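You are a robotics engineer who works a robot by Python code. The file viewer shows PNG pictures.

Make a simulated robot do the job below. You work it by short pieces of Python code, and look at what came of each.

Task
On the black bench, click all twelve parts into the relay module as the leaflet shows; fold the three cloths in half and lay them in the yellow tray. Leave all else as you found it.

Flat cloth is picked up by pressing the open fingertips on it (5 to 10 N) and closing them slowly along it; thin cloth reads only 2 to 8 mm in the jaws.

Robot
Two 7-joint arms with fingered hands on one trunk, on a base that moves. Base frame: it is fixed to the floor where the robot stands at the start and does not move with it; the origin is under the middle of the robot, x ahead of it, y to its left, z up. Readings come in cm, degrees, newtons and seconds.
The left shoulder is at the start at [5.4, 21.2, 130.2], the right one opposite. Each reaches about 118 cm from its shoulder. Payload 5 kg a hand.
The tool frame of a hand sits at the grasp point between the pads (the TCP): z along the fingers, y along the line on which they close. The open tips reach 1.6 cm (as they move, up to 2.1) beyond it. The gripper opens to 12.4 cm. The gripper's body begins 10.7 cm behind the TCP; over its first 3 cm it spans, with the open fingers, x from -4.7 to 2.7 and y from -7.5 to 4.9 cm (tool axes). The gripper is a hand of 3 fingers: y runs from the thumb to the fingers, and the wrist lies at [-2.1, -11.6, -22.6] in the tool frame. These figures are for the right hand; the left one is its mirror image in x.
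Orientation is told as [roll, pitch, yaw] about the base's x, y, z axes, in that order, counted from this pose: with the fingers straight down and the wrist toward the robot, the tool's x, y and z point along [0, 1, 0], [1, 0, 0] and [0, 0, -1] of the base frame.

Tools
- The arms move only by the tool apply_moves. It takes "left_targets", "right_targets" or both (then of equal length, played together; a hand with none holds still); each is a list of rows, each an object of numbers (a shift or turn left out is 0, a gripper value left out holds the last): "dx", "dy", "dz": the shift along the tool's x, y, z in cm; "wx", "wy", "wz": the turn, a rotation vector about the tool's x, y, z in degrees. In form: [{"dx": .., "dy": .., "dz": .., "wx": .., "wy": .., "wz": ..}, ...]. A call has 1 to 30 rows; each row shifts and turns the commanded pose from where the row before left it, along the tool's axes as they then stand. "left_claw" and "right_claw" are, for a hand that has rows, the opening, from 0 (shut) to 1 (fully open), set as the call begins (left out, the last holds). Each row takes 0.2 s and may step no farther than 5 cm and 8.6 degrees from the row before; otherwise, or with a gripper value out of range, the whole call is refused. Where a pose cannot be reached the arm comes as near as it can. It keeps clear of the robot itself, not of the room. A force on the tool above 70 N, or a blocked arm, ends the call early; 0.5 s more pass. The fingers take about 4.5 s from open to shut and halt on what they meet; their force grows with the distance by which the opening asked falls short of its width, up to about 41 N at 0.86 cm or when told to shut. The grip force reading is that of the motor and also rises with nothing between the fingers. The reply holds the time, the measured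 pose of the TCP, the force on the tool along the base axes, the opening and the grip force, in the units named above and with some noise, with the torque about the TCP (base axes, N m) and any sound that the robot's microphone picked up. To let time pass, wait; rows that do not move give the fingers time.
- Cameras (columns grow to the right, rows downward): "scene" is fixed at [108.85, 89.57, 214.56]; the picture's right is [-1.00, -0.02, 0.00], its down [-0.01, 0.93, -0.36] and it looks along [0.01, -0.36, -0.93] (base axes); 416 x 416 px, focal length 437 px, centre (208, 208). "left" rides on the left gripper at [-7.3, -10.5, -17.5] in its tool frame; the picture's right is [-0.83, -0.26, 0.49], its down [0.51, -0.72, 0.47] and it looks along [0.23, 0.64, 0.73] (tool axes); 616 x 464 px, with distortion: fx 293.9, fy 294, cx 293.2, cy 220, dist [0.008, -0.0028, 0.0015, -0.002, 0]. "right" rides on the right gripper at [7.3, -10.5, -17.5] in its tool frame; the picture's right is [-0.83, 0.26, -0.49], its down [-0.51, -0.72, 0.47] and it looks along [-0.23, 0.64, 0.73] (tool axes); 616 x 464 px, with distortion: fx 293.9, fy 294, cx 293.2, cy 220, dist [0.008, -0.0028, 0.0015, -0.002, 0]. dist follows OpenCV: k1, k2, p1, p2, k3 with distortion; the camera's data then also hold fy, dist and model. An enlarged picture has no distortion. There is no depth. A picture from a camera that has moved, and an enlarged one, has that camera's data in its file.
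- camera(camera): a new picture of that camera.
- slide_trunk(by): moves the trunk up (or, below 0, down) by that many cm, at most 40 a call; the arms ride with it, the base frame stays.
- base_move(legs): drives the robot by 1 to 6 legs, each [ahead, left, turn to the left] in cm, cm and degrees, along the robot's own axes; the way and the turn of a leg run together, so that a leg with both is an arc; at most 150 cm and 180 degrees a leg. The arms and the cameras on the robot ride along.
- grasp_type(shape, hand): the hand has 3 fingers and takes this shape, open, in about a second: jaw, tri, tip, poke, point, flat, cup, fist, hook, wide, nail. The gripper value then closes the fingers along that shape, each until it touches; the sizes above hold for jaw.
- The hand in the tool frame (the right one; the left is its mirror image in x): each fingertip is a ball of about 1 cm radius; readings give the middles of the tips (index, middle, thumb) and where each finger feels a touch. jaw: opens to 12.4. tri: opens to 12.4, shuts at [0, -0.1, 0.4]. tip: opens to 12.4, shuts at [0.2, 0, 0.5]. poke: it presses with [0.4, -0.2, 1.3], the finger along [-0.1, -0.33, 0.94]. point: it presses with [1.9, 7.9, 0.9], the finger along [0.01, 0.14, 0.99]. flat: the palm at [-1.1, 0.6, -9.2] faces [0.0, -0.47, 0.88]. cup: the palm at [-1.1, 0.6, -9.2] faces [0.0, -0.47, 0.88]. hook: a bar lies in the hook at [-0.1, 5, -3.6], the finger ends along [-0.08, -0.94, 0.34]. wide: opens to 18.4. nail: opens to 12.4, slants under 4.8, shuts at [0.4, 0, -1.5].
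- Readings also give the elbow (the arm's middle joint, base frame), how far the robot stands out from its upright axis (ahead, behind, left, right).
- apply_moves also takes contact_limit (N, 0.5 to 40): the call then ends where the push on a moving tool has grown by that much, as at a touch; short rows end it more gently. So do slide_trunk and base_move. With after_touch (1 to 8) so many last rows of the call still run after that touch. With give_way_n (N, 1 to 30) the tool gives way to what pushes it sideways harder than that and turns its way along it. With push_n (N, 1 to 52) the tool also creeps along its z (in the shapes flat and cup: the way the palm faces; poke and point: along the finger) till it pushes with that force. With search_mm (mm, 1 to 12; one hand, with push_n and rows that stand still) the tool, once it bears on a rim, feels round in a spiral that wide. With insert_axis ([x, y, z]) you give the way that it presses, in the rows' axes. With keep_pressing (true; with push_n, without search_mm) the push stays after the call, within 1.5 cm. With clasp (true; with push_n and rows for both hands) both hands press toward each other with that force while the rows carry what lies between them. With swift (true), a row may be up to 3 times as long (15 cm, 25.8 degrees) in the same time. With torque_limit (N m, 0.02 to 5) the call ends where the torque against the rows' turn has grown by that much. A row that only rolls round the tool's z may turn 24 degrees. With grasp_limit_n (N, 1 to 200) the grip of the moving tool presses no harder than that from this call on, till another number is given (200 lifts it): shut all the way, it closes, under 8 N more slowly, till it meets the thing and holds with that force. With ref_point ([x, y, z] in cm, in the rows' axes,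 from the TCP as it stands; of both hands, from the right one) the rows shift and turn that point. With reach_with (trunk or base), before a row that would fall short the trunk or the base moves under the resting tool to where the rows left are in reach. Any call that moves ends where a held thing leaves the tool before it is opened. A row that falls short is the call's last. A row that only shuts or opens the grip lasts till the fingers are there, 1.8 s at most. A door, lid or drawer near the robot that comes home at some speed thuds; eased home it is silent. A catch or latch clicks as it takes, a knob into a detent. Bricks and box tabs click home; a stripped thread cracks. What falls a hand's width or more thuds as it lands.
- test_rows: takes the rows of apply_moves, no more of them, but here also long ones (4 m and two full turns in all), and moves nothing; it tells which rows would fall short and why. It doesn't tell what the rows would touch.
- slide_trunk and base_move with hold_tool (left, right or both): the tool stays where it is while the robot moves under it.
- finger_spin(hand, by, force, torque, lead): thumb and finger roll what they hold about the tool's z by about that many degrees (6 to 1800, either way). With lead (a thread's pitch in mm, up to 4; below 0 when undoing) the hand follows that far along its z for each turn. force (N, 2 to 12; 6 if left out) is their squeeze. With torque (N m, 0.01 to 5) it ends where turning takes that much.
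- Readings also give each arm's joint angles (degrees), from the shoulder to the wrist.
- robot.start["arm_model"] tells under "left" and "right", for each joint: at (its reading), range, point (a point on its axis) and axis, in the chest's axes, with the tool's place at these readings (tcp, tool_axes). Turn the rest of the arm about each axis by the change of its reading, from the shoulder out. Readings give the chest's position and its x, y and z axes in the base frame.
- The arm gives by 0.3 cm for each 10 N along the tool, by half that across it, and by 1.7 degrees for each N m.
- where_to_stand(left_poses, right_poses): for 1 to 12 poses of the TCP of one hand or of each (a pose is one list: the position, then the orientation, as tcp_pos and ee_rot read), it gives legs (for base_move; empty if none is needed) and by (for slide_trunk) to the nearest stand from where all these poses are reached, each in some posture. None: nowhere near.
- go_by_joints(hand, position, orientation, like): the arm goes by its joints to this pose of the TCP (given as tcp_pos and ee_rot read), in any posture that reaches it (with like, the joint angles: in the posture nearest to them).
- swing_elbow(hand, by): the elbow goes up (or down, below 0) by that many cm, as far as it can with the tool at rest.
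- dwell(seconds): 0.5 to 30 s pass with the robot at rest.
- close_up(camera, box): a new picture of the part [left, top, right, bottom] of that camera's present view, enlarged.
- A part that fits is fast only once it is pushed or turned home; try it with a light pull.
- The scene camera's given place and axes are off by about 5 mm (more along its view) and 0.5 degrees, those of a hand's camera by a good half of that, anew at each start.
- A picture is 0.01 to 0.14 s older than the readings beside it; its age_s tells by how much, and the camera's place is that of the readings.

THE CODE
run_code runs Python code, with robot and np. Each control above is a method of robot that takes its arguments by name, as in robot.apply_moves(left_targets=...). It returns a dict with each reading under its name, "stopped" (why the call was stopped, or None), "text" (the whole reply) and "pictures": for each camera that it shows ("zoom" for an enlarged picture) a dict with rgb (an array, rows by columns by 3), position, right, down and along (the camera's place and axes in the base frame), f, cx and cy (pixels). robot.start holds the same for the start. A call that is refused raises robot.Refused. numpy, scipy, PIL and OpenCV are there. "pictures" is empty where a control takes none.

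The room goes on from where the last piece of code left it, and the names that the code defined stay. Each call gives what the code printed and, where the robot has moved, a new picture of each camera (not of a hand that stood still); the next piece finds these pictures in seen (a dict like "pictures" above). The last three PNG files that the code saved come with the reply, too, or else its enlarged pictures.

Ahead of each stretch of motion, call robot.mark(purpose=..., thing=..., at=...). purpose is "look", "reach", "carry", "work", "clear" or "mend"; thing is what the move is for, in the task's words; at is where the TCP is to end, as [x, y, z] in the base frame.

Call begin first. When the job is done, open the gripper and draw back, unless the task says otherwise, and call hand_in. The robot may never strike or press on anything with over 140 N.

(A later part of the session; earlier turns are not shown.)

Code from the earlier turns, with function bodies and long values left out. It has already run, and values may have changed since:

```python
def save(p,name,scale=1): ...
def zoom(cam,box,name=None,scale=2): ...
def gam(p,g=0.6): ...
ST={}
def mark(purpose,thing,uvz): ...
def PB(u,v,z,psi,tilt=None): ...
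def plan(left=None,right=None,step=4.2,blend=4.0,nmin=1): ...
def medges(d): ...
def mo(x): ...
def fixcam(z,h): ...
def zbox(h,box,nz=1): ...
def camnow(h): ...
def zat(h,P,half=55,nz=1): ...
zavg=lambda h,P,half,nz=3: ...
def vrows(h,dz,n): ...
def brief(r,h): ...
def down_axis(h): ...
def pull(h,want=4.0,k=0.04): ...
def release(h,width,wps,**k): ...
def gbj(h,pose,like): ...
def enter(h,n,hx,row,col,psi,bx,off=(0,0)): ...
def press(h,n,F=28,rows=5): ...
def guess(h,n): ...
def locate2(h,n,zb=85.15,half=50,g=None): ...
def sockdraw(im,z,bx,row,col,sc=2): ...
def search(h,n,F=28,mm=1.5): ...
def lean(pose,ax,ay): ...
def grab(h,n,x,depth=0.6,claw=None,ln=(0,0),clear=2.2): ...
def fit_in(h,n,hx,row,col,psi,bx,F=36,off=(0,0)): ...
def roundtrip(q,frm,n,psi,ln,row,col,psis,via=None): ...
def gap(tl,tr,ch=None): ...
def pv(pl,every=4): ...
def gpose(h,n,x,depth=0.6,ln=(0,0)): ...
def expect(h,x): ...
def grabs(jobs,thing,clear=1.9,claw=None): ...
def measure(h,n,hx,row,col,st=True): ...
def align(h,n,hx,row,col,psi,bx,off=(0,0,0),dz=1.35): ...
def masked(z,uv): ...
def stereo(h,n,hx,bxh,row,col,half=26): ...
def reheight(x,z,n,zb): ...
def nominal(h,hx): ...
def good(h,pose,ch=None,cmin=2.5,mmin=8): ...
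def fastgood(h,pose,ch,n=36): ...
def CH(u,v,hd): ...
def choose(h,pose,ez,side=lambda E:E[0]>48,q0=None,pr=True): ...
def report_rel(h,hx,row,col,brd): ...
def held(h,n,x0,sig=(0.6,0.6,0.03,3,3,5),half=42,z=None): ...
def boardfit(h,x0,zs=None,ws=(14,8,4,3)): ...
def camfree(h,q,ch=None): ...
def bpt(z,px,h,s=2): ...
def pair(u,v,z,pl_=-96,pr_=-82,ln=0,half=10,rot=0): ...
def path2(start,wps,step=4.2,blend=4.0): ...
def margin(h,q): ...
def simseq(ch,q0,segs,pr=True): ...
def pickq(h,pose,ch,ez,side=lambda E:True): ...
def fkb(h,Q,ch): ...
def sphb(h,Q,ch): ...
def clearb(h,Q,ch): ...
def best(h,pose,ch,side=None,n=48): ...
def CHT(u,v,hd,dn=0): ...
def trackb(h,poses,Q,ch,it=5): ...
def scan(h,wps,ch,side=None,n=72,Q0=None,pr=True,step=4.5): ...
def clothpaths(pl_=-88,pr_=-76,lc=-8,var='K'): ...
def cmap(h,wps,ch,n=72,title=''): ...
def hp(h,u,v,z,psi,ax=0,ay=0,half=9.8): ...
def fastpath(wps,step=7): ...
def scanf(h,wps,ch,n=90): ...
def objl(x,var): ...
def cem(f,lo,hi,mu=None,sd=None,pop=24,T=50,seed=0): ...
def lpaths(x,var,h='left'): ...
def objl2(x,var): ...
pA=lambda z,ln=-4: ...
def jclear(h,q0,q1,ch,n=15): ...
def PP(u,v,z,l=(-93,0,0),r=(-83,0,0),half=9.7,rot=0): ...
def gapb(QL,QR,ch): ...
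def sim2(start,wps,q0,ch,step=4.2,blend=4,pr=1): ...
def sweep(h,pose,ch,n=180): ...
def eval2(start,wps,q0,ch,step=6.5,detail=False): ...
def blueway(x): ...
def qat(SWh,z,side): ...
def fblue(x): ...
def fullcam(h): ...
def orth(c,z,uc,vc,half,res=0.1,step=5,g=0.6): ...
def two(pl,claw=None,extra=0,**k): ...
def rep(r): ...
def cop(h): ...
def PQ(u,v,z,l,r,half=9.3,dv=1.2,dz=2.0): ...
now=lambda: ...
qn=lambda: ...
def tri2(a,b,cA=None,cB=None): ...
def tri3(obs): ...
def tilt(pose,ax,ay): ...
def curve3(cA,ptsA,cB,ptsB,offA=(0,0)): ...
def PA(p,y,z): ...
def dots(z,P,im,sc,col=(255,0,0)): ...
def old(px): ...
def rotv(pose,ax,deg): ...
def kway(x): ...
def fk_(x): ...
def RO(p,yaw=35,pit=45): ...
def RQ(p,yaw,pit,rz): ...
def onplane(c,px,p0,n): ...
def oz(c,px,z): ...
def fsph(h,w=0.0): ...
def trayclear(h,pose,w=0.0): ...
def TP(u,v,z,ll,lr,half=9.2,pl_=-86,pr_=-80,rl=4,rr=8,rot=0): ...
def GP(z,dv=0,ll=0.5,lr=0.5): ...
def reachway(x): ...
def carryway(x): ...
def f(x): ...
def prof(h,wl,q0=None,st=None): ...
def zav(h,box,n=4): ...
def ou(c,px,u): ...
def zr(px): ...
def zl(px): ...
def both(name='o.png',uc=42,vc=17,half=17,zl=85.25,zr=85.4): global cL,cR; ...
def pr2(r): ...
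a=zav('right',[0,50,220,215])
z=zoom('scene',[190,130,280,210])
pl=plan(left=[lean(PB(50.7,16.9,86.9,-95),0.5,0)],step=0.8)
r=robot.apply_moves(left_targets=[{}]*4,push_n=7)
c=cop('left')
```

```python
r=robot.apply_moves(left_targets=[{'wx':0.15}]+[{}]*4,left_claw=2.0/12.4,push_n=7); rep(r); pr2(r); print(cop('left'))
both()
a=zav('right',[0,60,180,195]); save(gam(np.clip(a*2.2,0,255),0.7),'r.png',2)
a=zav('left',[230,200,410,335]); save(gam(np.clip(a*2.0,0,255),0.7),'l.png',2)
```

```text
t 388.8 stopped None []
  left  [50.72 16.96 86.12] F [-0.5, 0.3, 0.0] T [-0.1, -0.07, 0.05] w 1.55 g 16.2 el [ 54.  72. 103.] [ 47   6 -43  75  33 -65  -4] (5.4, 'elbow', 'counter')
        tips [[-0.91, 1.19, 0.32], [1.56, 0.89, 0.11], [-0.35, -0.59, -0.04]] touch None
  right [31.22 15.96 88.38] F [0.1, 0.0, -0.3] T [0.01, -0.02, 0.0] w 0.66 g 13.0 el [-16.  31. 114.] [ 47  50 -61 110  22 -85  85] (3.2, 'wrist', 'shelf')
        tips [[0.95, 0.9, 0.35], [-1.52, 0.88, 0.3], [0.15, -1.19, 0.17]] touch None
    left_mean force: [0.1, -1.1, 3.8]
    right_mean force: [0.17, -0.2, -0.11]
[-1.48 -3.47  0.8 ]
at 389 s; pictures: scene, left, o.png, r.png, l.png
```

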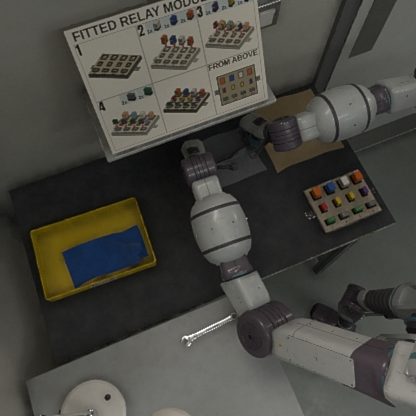

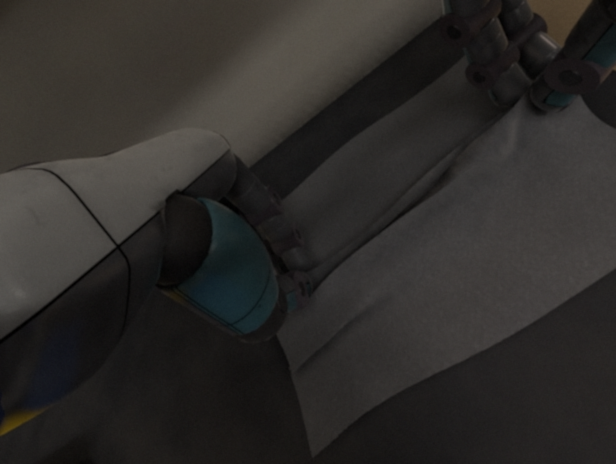

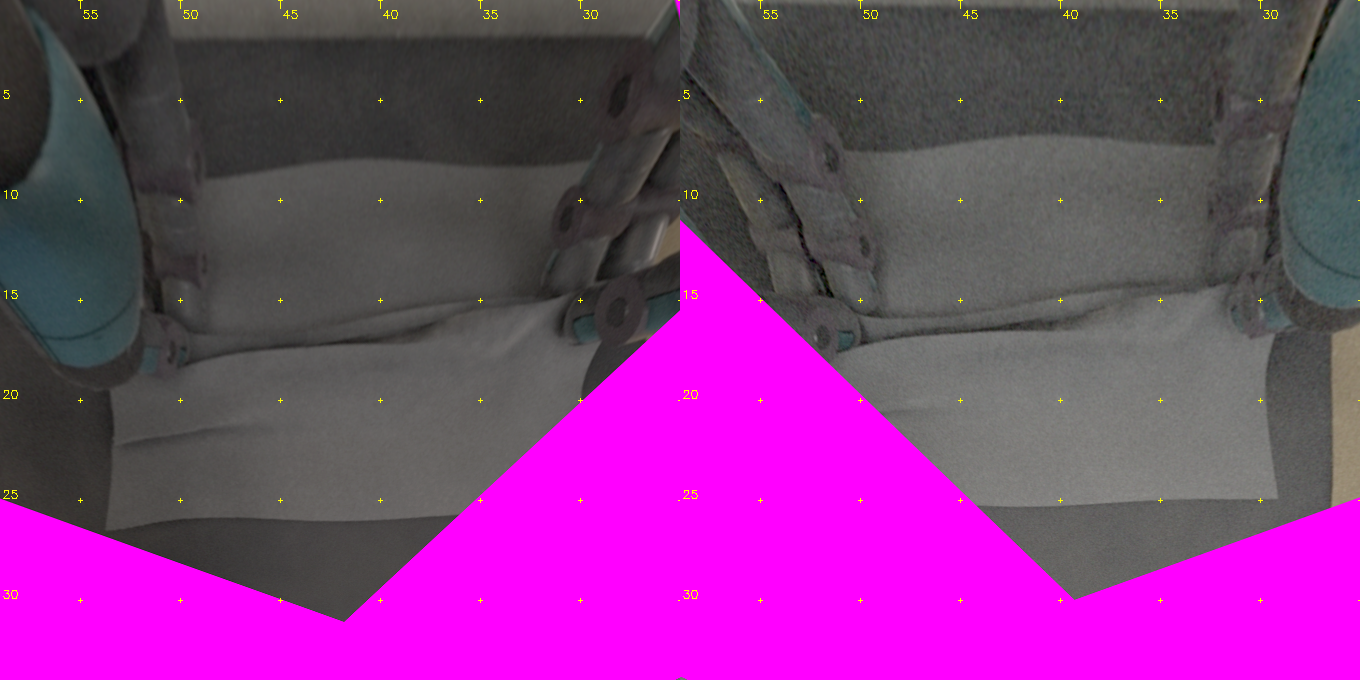

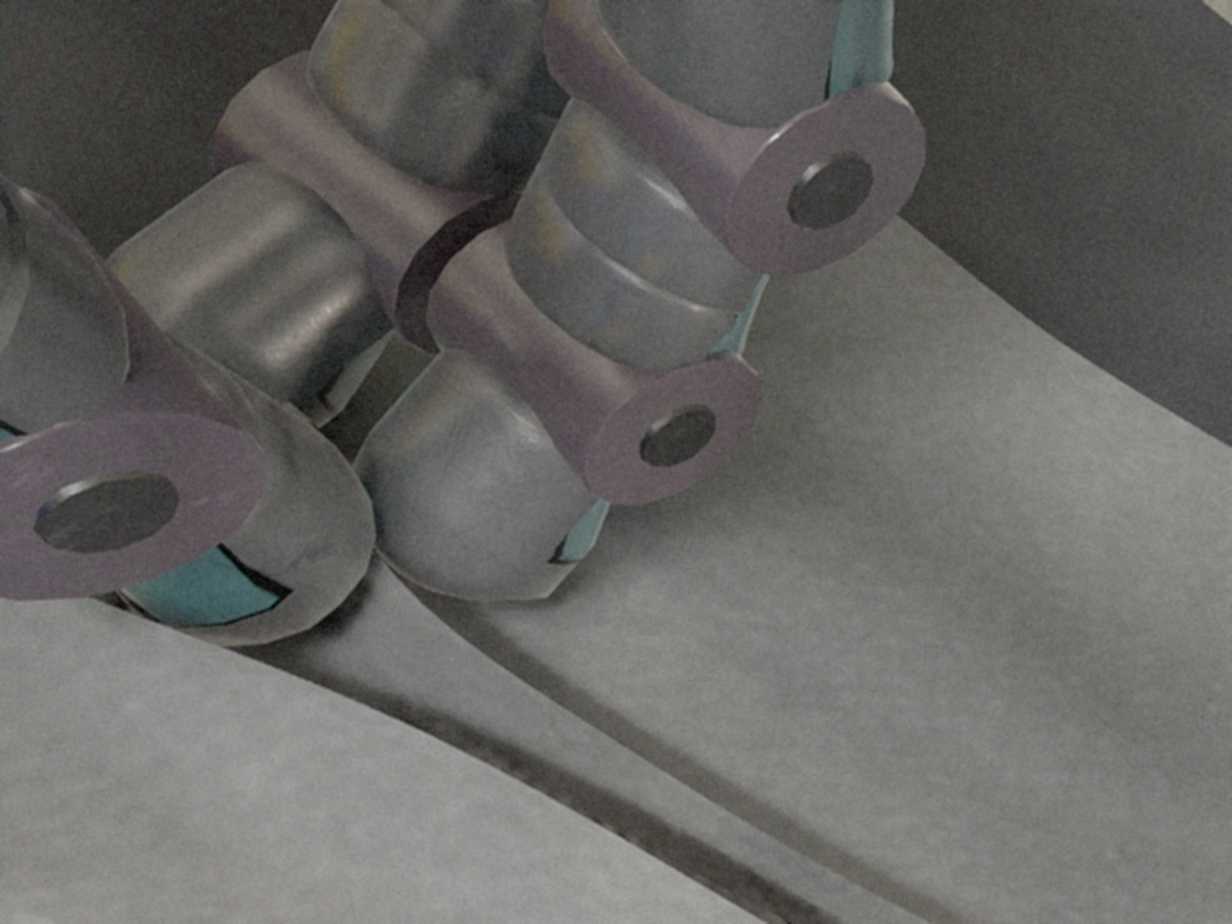

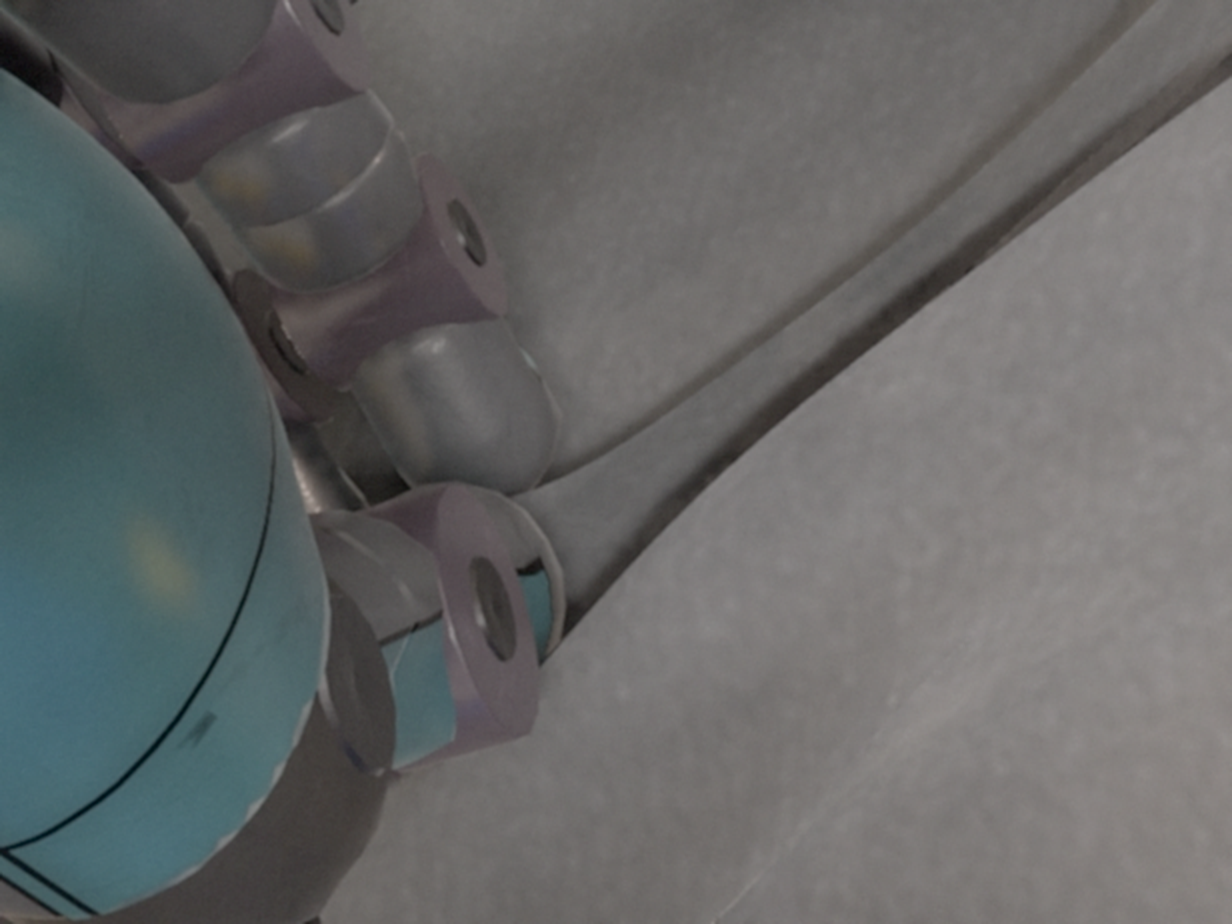

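```python
mark('mend','grey cloth',(50.7,17.5,86.3))
r=two(plan(left=[lean(PB(50.7,17.0,88.0,-95),0,0)],step=1.2),claw=2.2)
r=two(plan(left=[lean(PB(50.7,17.6,88.0,-95),-1.2,0)],step=0.6),claw=3.4)
both()
a=zav('right',[0,50,200,200]); save(gam(np.clip(a*2.2,0,255),0.8),'r.png',2)
a=zav('left',[230,220,430,370]); save(gam(np.clip(a*2.0,0,255),0.8),'l.png',2)
```

```text
t 389.9 stopped None []
  left  [50.73 17.01 87.92] F [-0.5, 0.5, -0.7] T [-0.12, -0.08, 0.06] w 2.11 g 0.1 el [ 54.  72. 103.] [ 48   7 -43  77  33 -67  -3] (5.6, 'elbow', 'counter')
        tips [[-0.92, 1.97, 0.49], [1.47, 2.04, 0.52], [0.04, -2.22, 0.42]] touch None
  right [31.21 15.96 88.33] F [0.1, 0.0, -0.3] T [-0.01, -0.01, -0.01] w 0.66 g 13.0 el [-16.  31. 114.] [ 47  50 -61 110  22 -85  85] (3.2, 'wrist', 'shelf')
        tips [[0.95, 0.9, 0.35], [-1.52, 0.88, 0.3], [0.15, -1.19, 0.17]] touch None
t 390.8 stopped None []
  left  [50.67 17.56 88.04] F [-0.6, 0.3, -0.7] T [-0.11, -0.1, 0.07] w 3.3 g 0.1 el [ 54.  73. 102.] [ 47   7 -42  79  33 -66  -2] (5.0, 'elbow', 'counter')
        tips [[-0.91, 2.55, 0.54], [1.67, 2.65, 0.5], [-0.02, -2.82, 0.34]] touch None
  right [31.22 15.96 88.35] F [0.0, 0.0, -0.1] T [0.0, -0.02, 0.0] w 0.66 g 13.0 el [-16.  31. 114.] [ 47  50 -61 110  22 -85  85] (3.2, 'wrist', 'shelf')
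        tips [[0.95, 0.9, 0.35], [-1.52, 0.88, 0.3], [0.15, -1.19, 0.17]] touch None
at 391 s; pictures: scene, left, o.png, r.png, l.png
```

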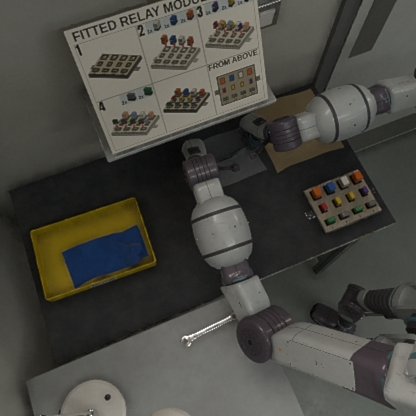

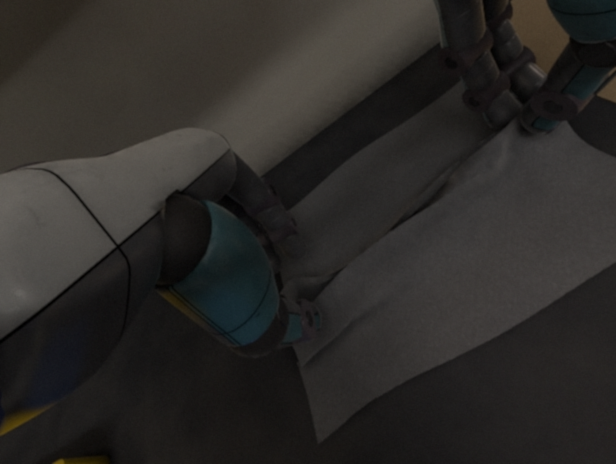

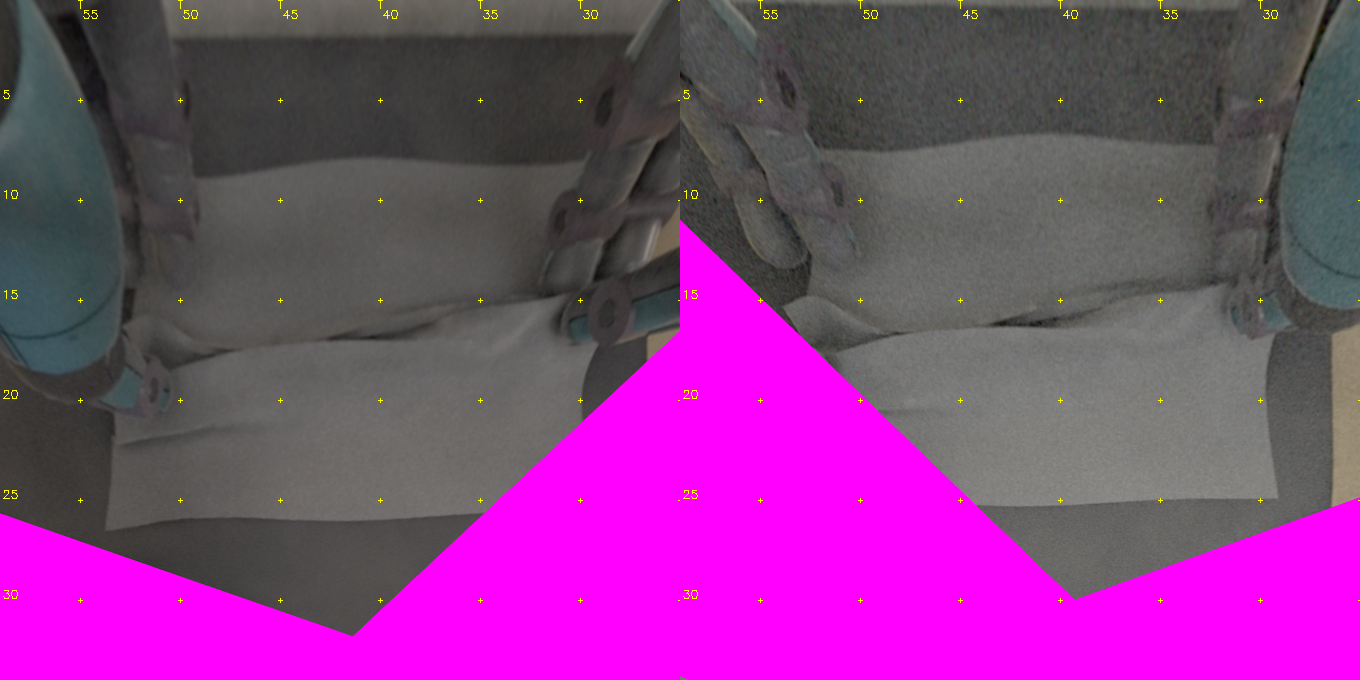

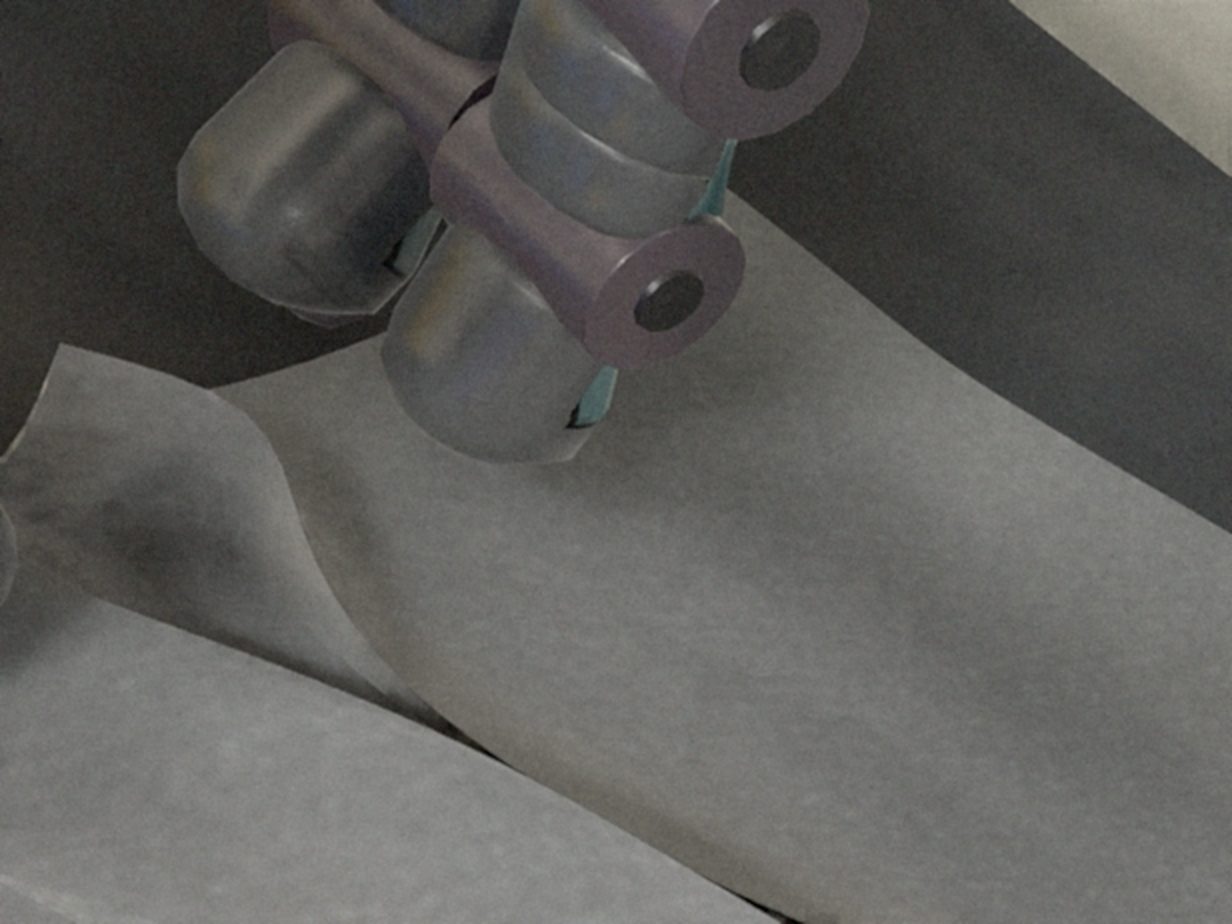

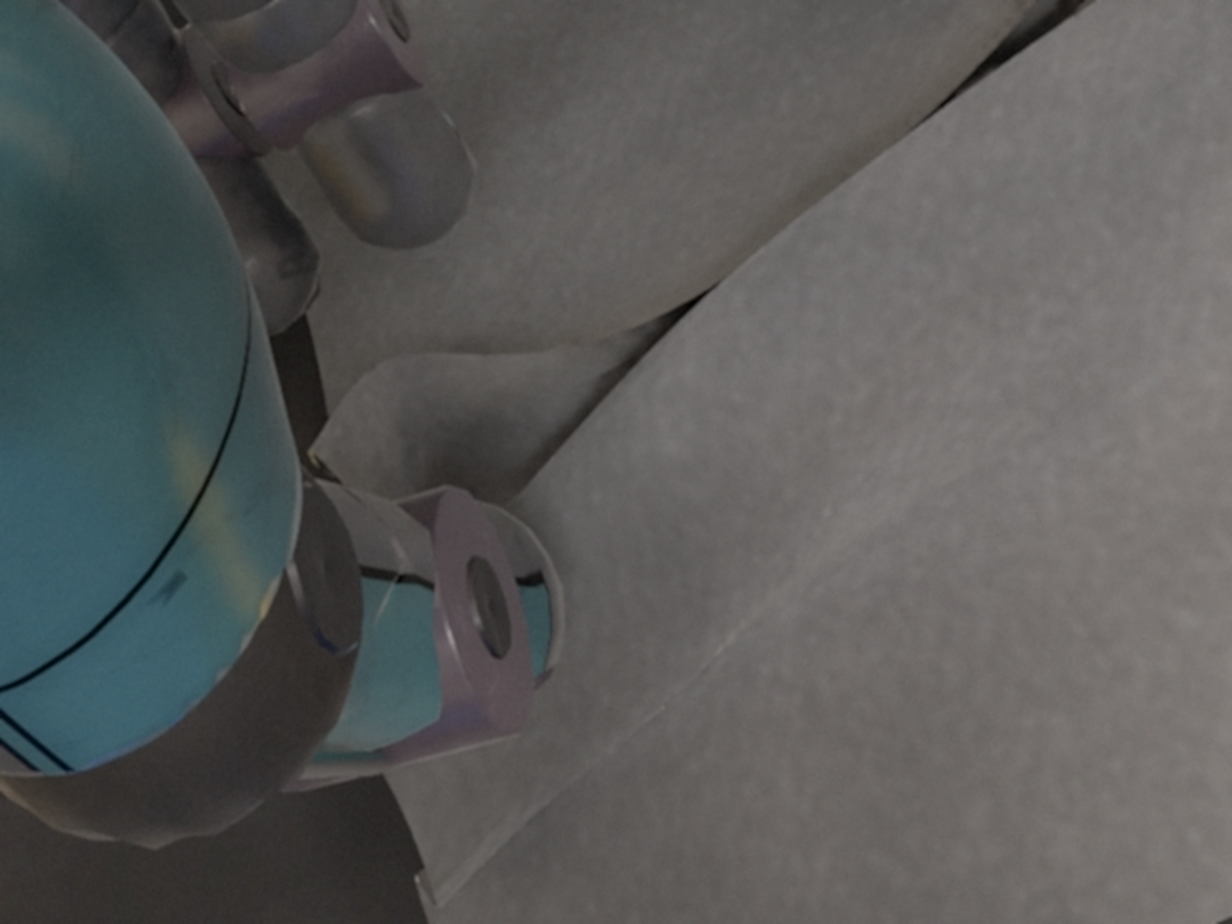

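```python
r=two(plan(left=[lean(PB(50.7,18.0,86.8,-95),-1.0,0)],step=0.9))
F0={h:(np.array(ST[h+'_ft_force']),np.array(ST[h+'_ft_torque'])) for h in ('left','right')}
r=robot.apply_moves(left_targets=[{}]*3,push_n=7); rep(r); pr2(r); print(cop('left'))
r=robot.apply_moves(left_targets=[{'dz':0.05}]*3+[{}]*2,left_claw=0,push_n=7,grasp_limit_n=14); rep(r); pr2(r); print(cop('left'))
both()
a=zav('right',[0,60,180,195]); save(gam(np.clip(a*2.2,0,255),0.7),'r.png',2)
a=zav('left',[230,200,410,335]); save(gam(np.clip(a*2.0,0,255),0.7),'l.png',2)
```

```text
t 391.5 stopped None []
  left  [50.71 17.91 86.74] F [-0.5, 0.3, -0.5] T [-0.08, -0.08, 0.06] w 3.3 g 0.0 el [ 54.  73. 102.] [ 46   8 -43  79  32 -65  -3] (4.5, 'elbow', 'counter')
        tips [[-0.91, 2.55, 0.54], [1.67, 2.65, 0.5], [-0.02, -2.82, 0.34]] touch None
  right [31.23 15.97 88.33] F [-0.1, -0.1, -0.4] T [0.01, -0.05, 0.01] w 0.66 g 13.1 el [-16.  31. 114.] [ 47  50 -61 110  22 -85  85] (3.2, 'wrist', 'shelf')
        tips [[0.95, 0.9, 0.35], [-1.52, 0.88, 0.3], [0.15, -1.19, 0.17]] touch None
t 392.7 stopped None []
  left  [50.67 17.98 86.37] F [-0.3, 1.2, 9.6] T [0.2, 0.01, 0.05] w 3.5 g 0.1 el [ 54.  73. 102.] [ 46   8 -43  78  32 -65  -3] (4.6, 'elbow', 'counter')
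        tips [[-0.91, 2.55, 0.54], [1.67, 2.65, 0.5], [0.1, -2.77, 0.33]] touch [None, None, [-0.38, -3.16, 1.64]]
  right [31.17 16.07 88.23] F [-0.1, 0.1, -0.2] T [-0.02, -0.04, 0.0] w 0.66 g 12.3 el [-16.  31. 114.] [ 47  50 -61 110  22 -85  85] (3.3, 'wrist', 'shelf')
        tips [[0.95, 0.9, 0.35], [-1.52, 0.88, 0.3], [0.15, -1.19, 0.17]] touch None
    left_mean force: [-0.37, 0.91, 4.86]
    right_mean force: [-0.02, -0.01, -0.24]
[-0.05 -2.81 10.11]
t 395.6 stopped None []
  left  [50.62 18.01 86.25] F [-3.2, 2.7, 8.3] T [-0.02, 0.0, 0.07] w 0.0 g 13.6 el [ 54.  74. 102.] [ 46   8 -43  78  32 -64  -3] (4.5, 'elbow', 'counter')
        tips [[-0.73, 0.08, 0.4], [1.49, -0.2, 0.31], [0.18, -0.99, 0.26]] touch None
  right [31.17 16.05 88.39] F [0.2, 0.1, 0.0] T [0.0, -0.01, -0.01] w 0.66 g 13.0 el [-16.  31. 114.] [ 47  50 -61 110  22 -85  85] (3.2, 'wrist', 'shelf')
        tips [[0.95, 0.9, 0.35], [-1.52, 0.88, 0.3], [0.15, -1.19, 0.17]] touch None
    left_mean force: [-3.14, 2.68, 7.28]
    right_mean force: [0.2, 0.13, -0.2]
[-0.34 -0.43  8.87]
at 396 s; pictures: scene, left, o.png, r.png, l.png
```

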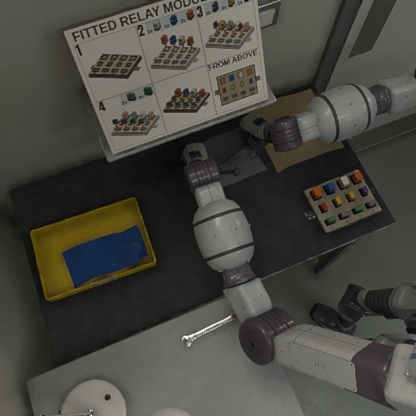

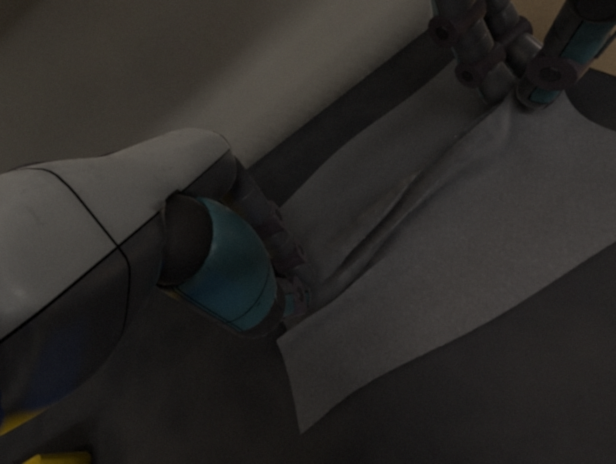

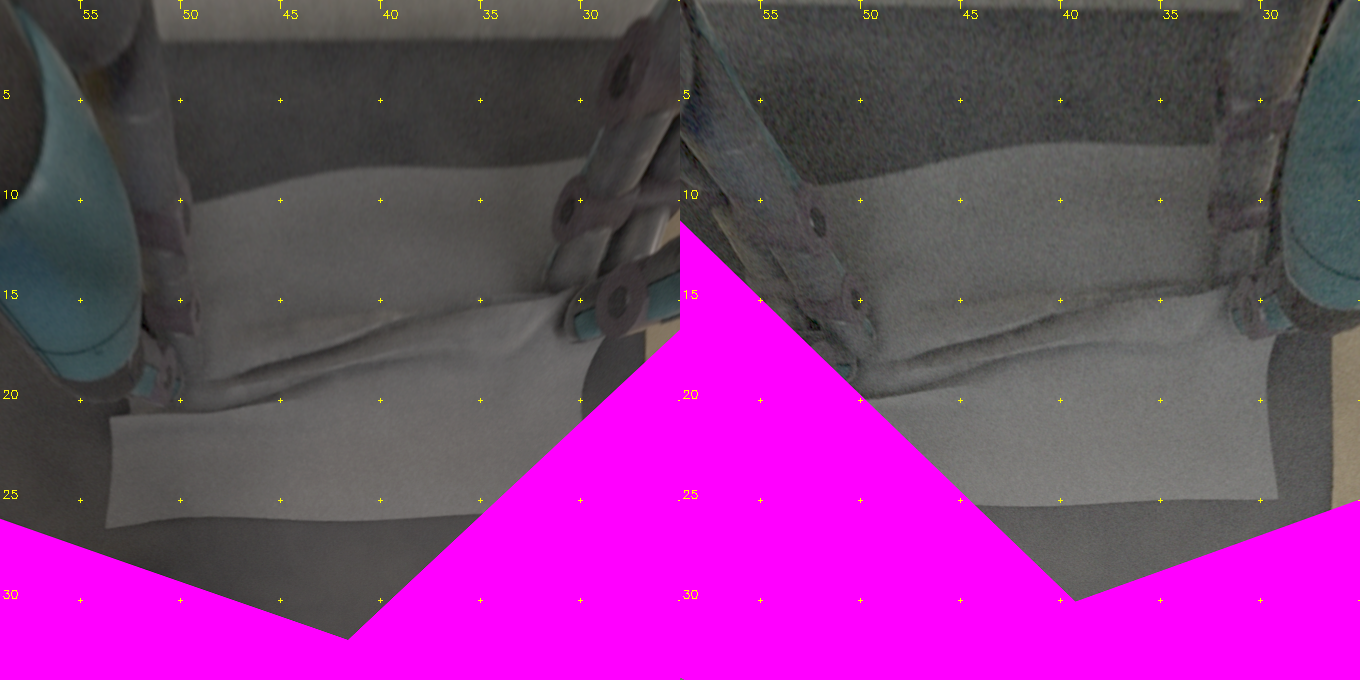

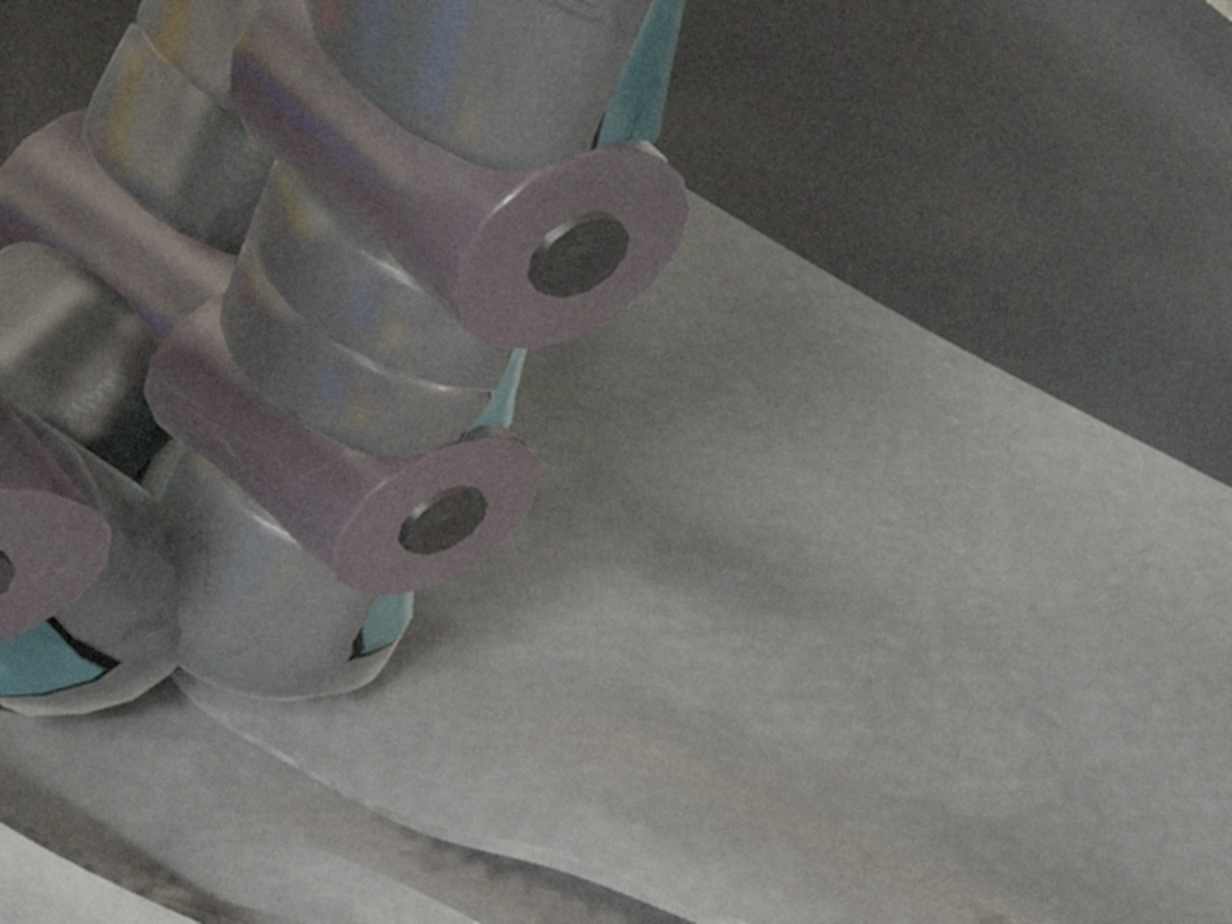

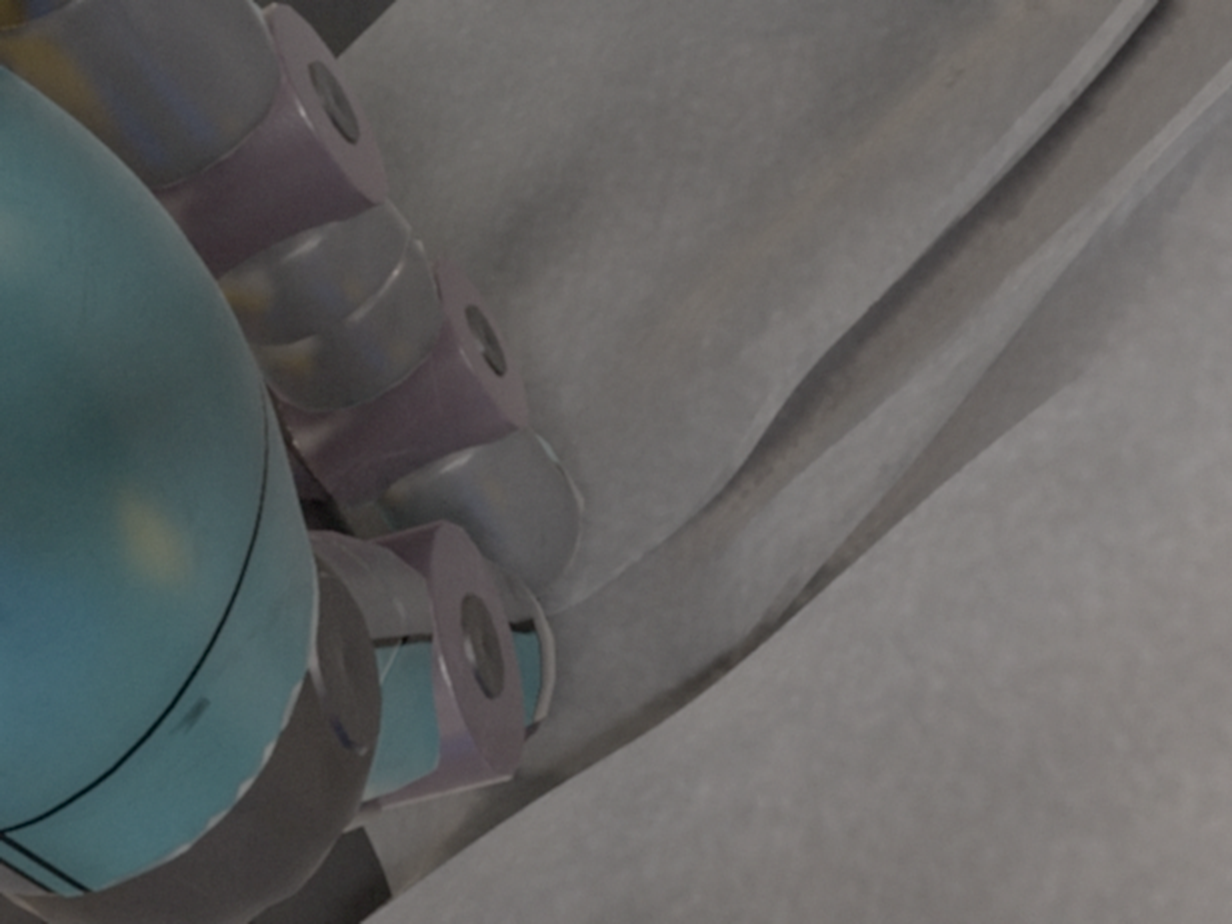

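```python
r=robot.apply_moves(left_targets=[{'dz':-0.6},{'dz':-0.8},{'dz':-0.9},{}]); rep(r)
both()
a=zav('right',[0,40,200,190]); save(gam(np.clip(a*2.2,0,255),0.7),'r.png',2)
a=zav('left',[230,220,430,370]); save(gam(np.clip(a*2.0,0,255),0.7),'l.png',2)
```

```text
t 396.8 stopped None []
  left  [50.73 17.97 88.15] F [-0.5, 0.5, -0.9] T [-0.15, -0.1, 0.05] w 0.0 g 13.6 el [ 54.  73. 102.] [ 46   8 -42  80  32 -66  -2] (4.8, 'elbow', 'counter')
        tips [[-0.74, 0.25, 0.42], [1.49, -0.03, 0.33], [0.12, -0.99, 0.22]] touch None
  right [31.22 15.95 88.35] F [0.0, -0.1, -0.6] T [-0.02, -0.05, 0.01] w 0.66 g 13.5 el [-16.  31. 114.] [ 47  50 -61 110  22 -85  85] (3.2, 'wrist', 'shelf')
        tips [[0.95, 0.9, 0.35], [-1.52, 0.88, 0.3], [0.15, -1.19, 0.17]] touch None
at 397 s; pictures: scene, left, o.png, r.png, l.png
```

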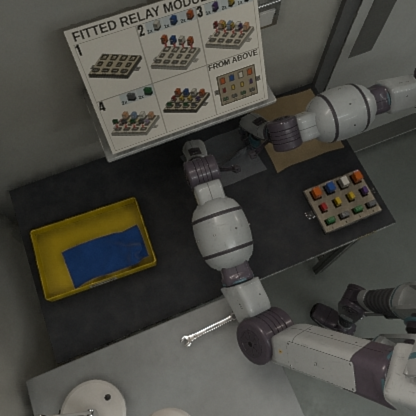

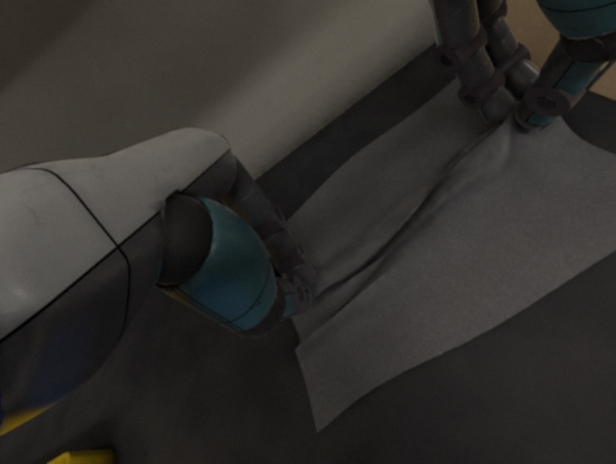

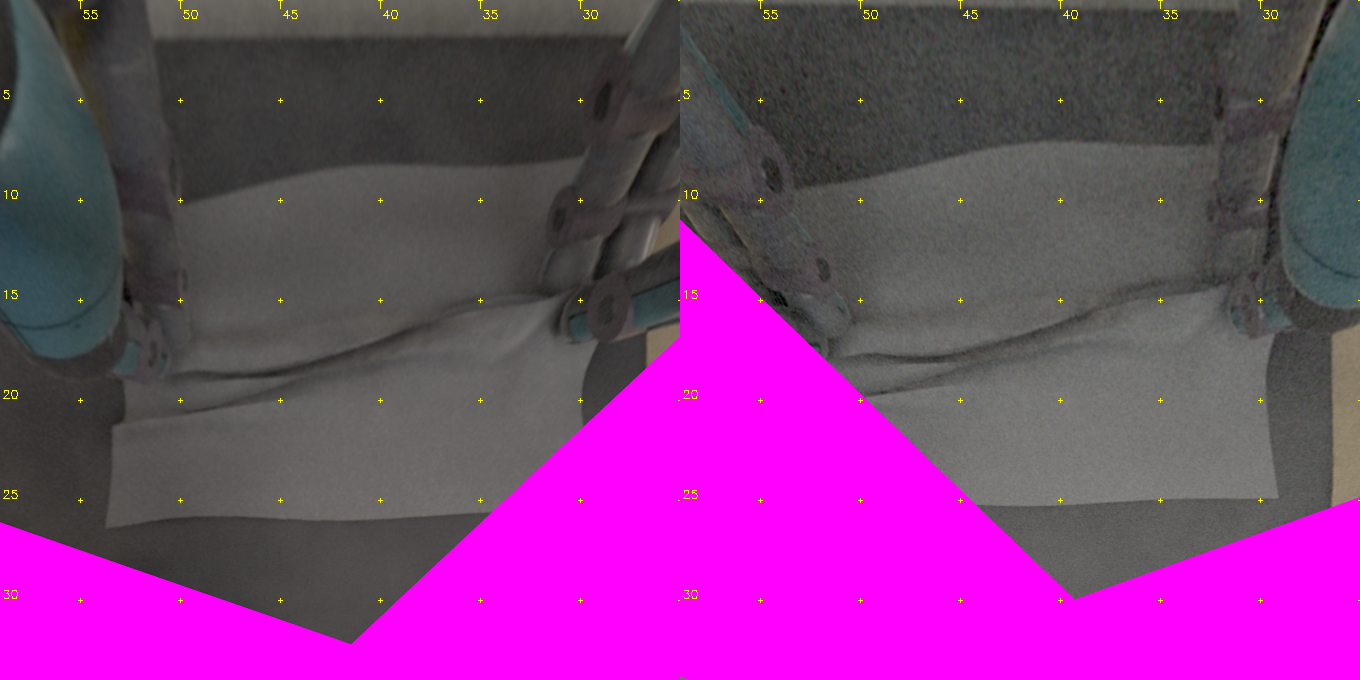

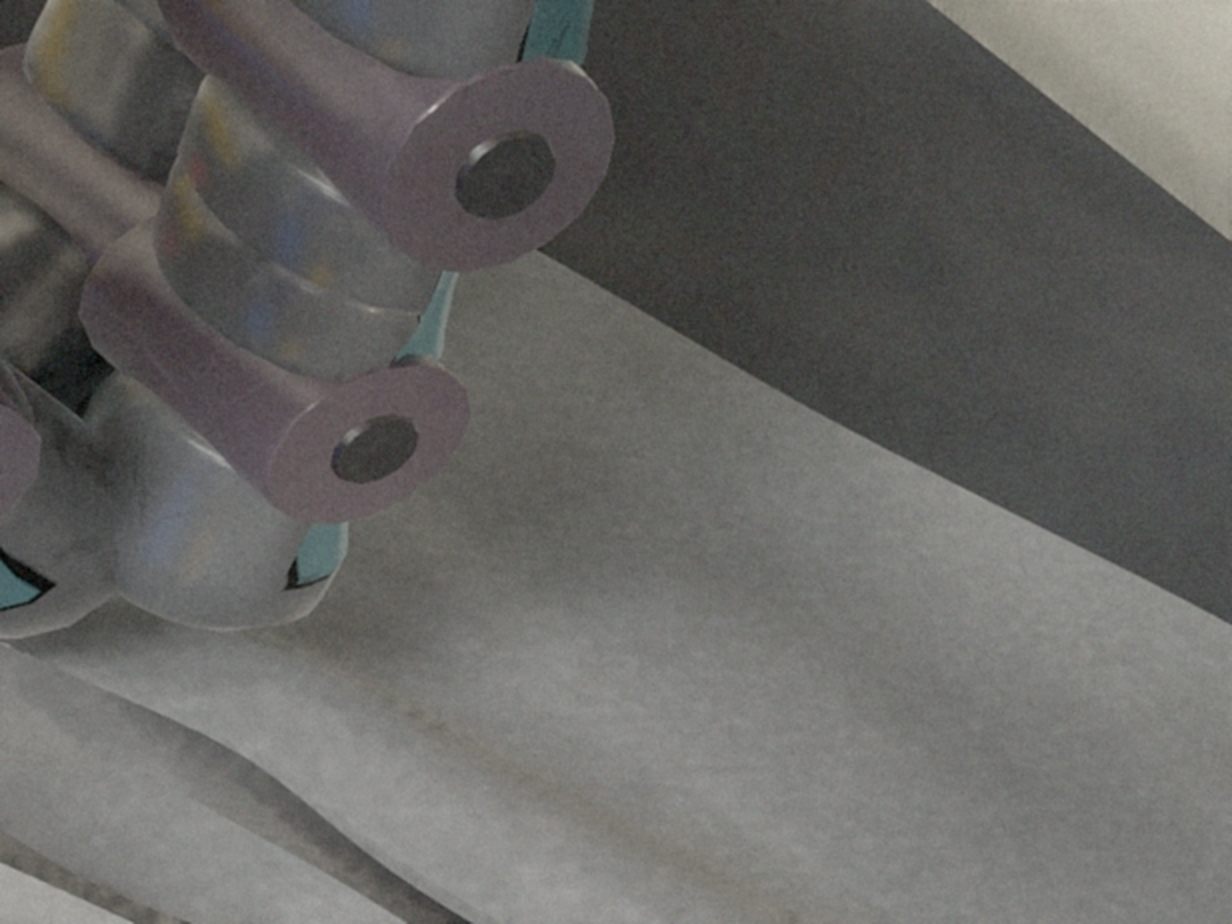

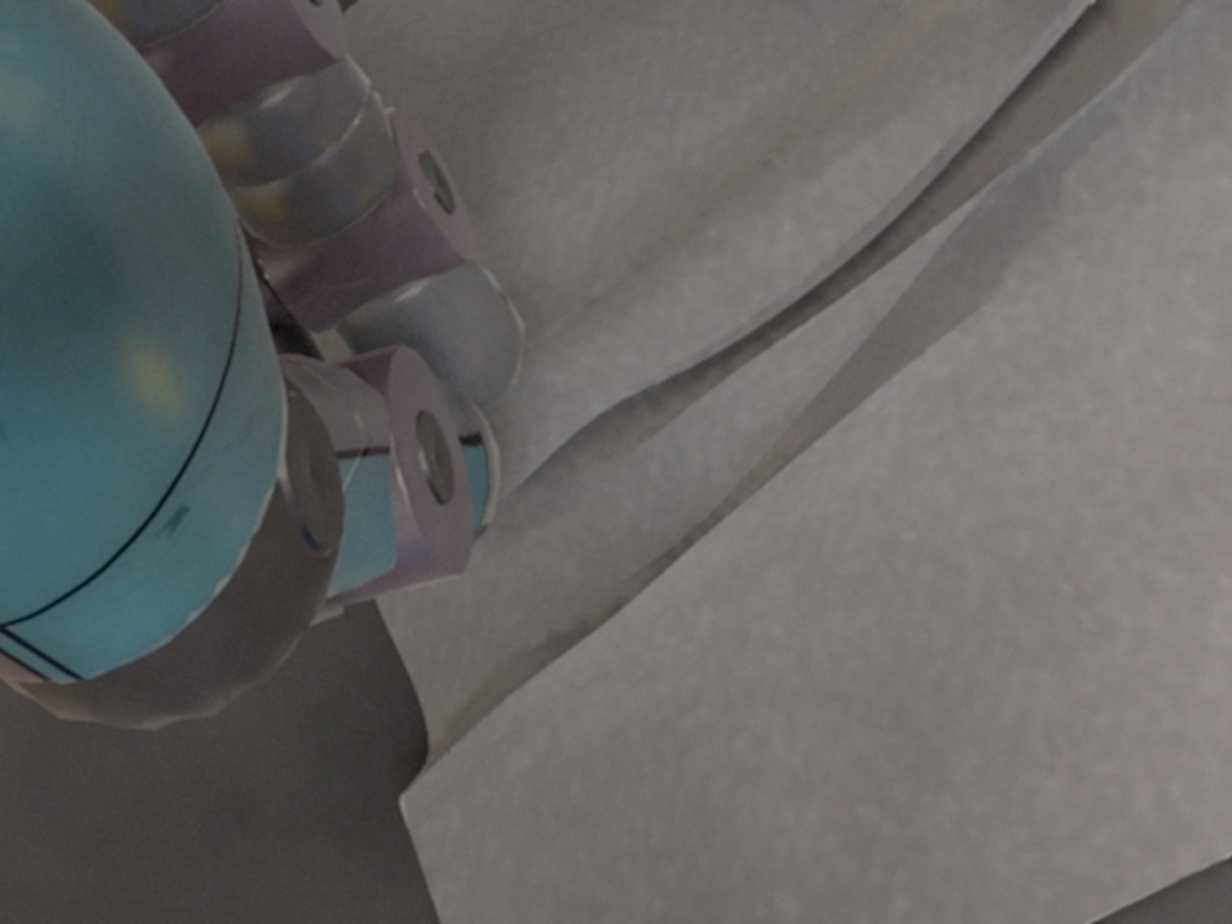

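```python
r=two(plan(left=[lean(PB(52.2,18.0,89.3,-95),0,0)],step=0.7),claw=4.5,extra=2)
both()
a=zav('right',[0,50,200,200]); save(gam(np.clip(a*2.4,0,255),0.85),'r.png',2)
a=zav('left',[230,220,430,370]); save(gam(np.clip(a*2.2,0,255),0.85),'l.png',2)
```

```text
t 398.0 stopped None []
  left  [52.16 18.06 89.26] F [-0.9, 0.3, -1.0] T [-0.12, -0.15, 0.08] w 4.42 g 0.0 el [ 55.  73. 103.] [ 48   8 -42  79  34 -68  -3] (5.7, 'elbow', 'counter')
        tips [[-0.96, 3.23, 0.41], [1.6, 3.19, 0.52], [-0.02, -3.41, 0.4]] touch None
  right [31.22 15.98 88.34] F [0.2, 0.0, -0.1] T [-0.01, 0.01, -0.01] w 0.66 g 12.8 el [-16.  31. 114.] [ 47  50 -61 110  22 -85  85] (3.2, 'wrist', 'shelf')
        tips [[0.95, 0.9, 0.35], [-1.52, 0.88, 0.3], [0.15, -1.19, 0.17]] touch None
at 398 s; pictures: scene, left, o.png, r.png, l.png
```

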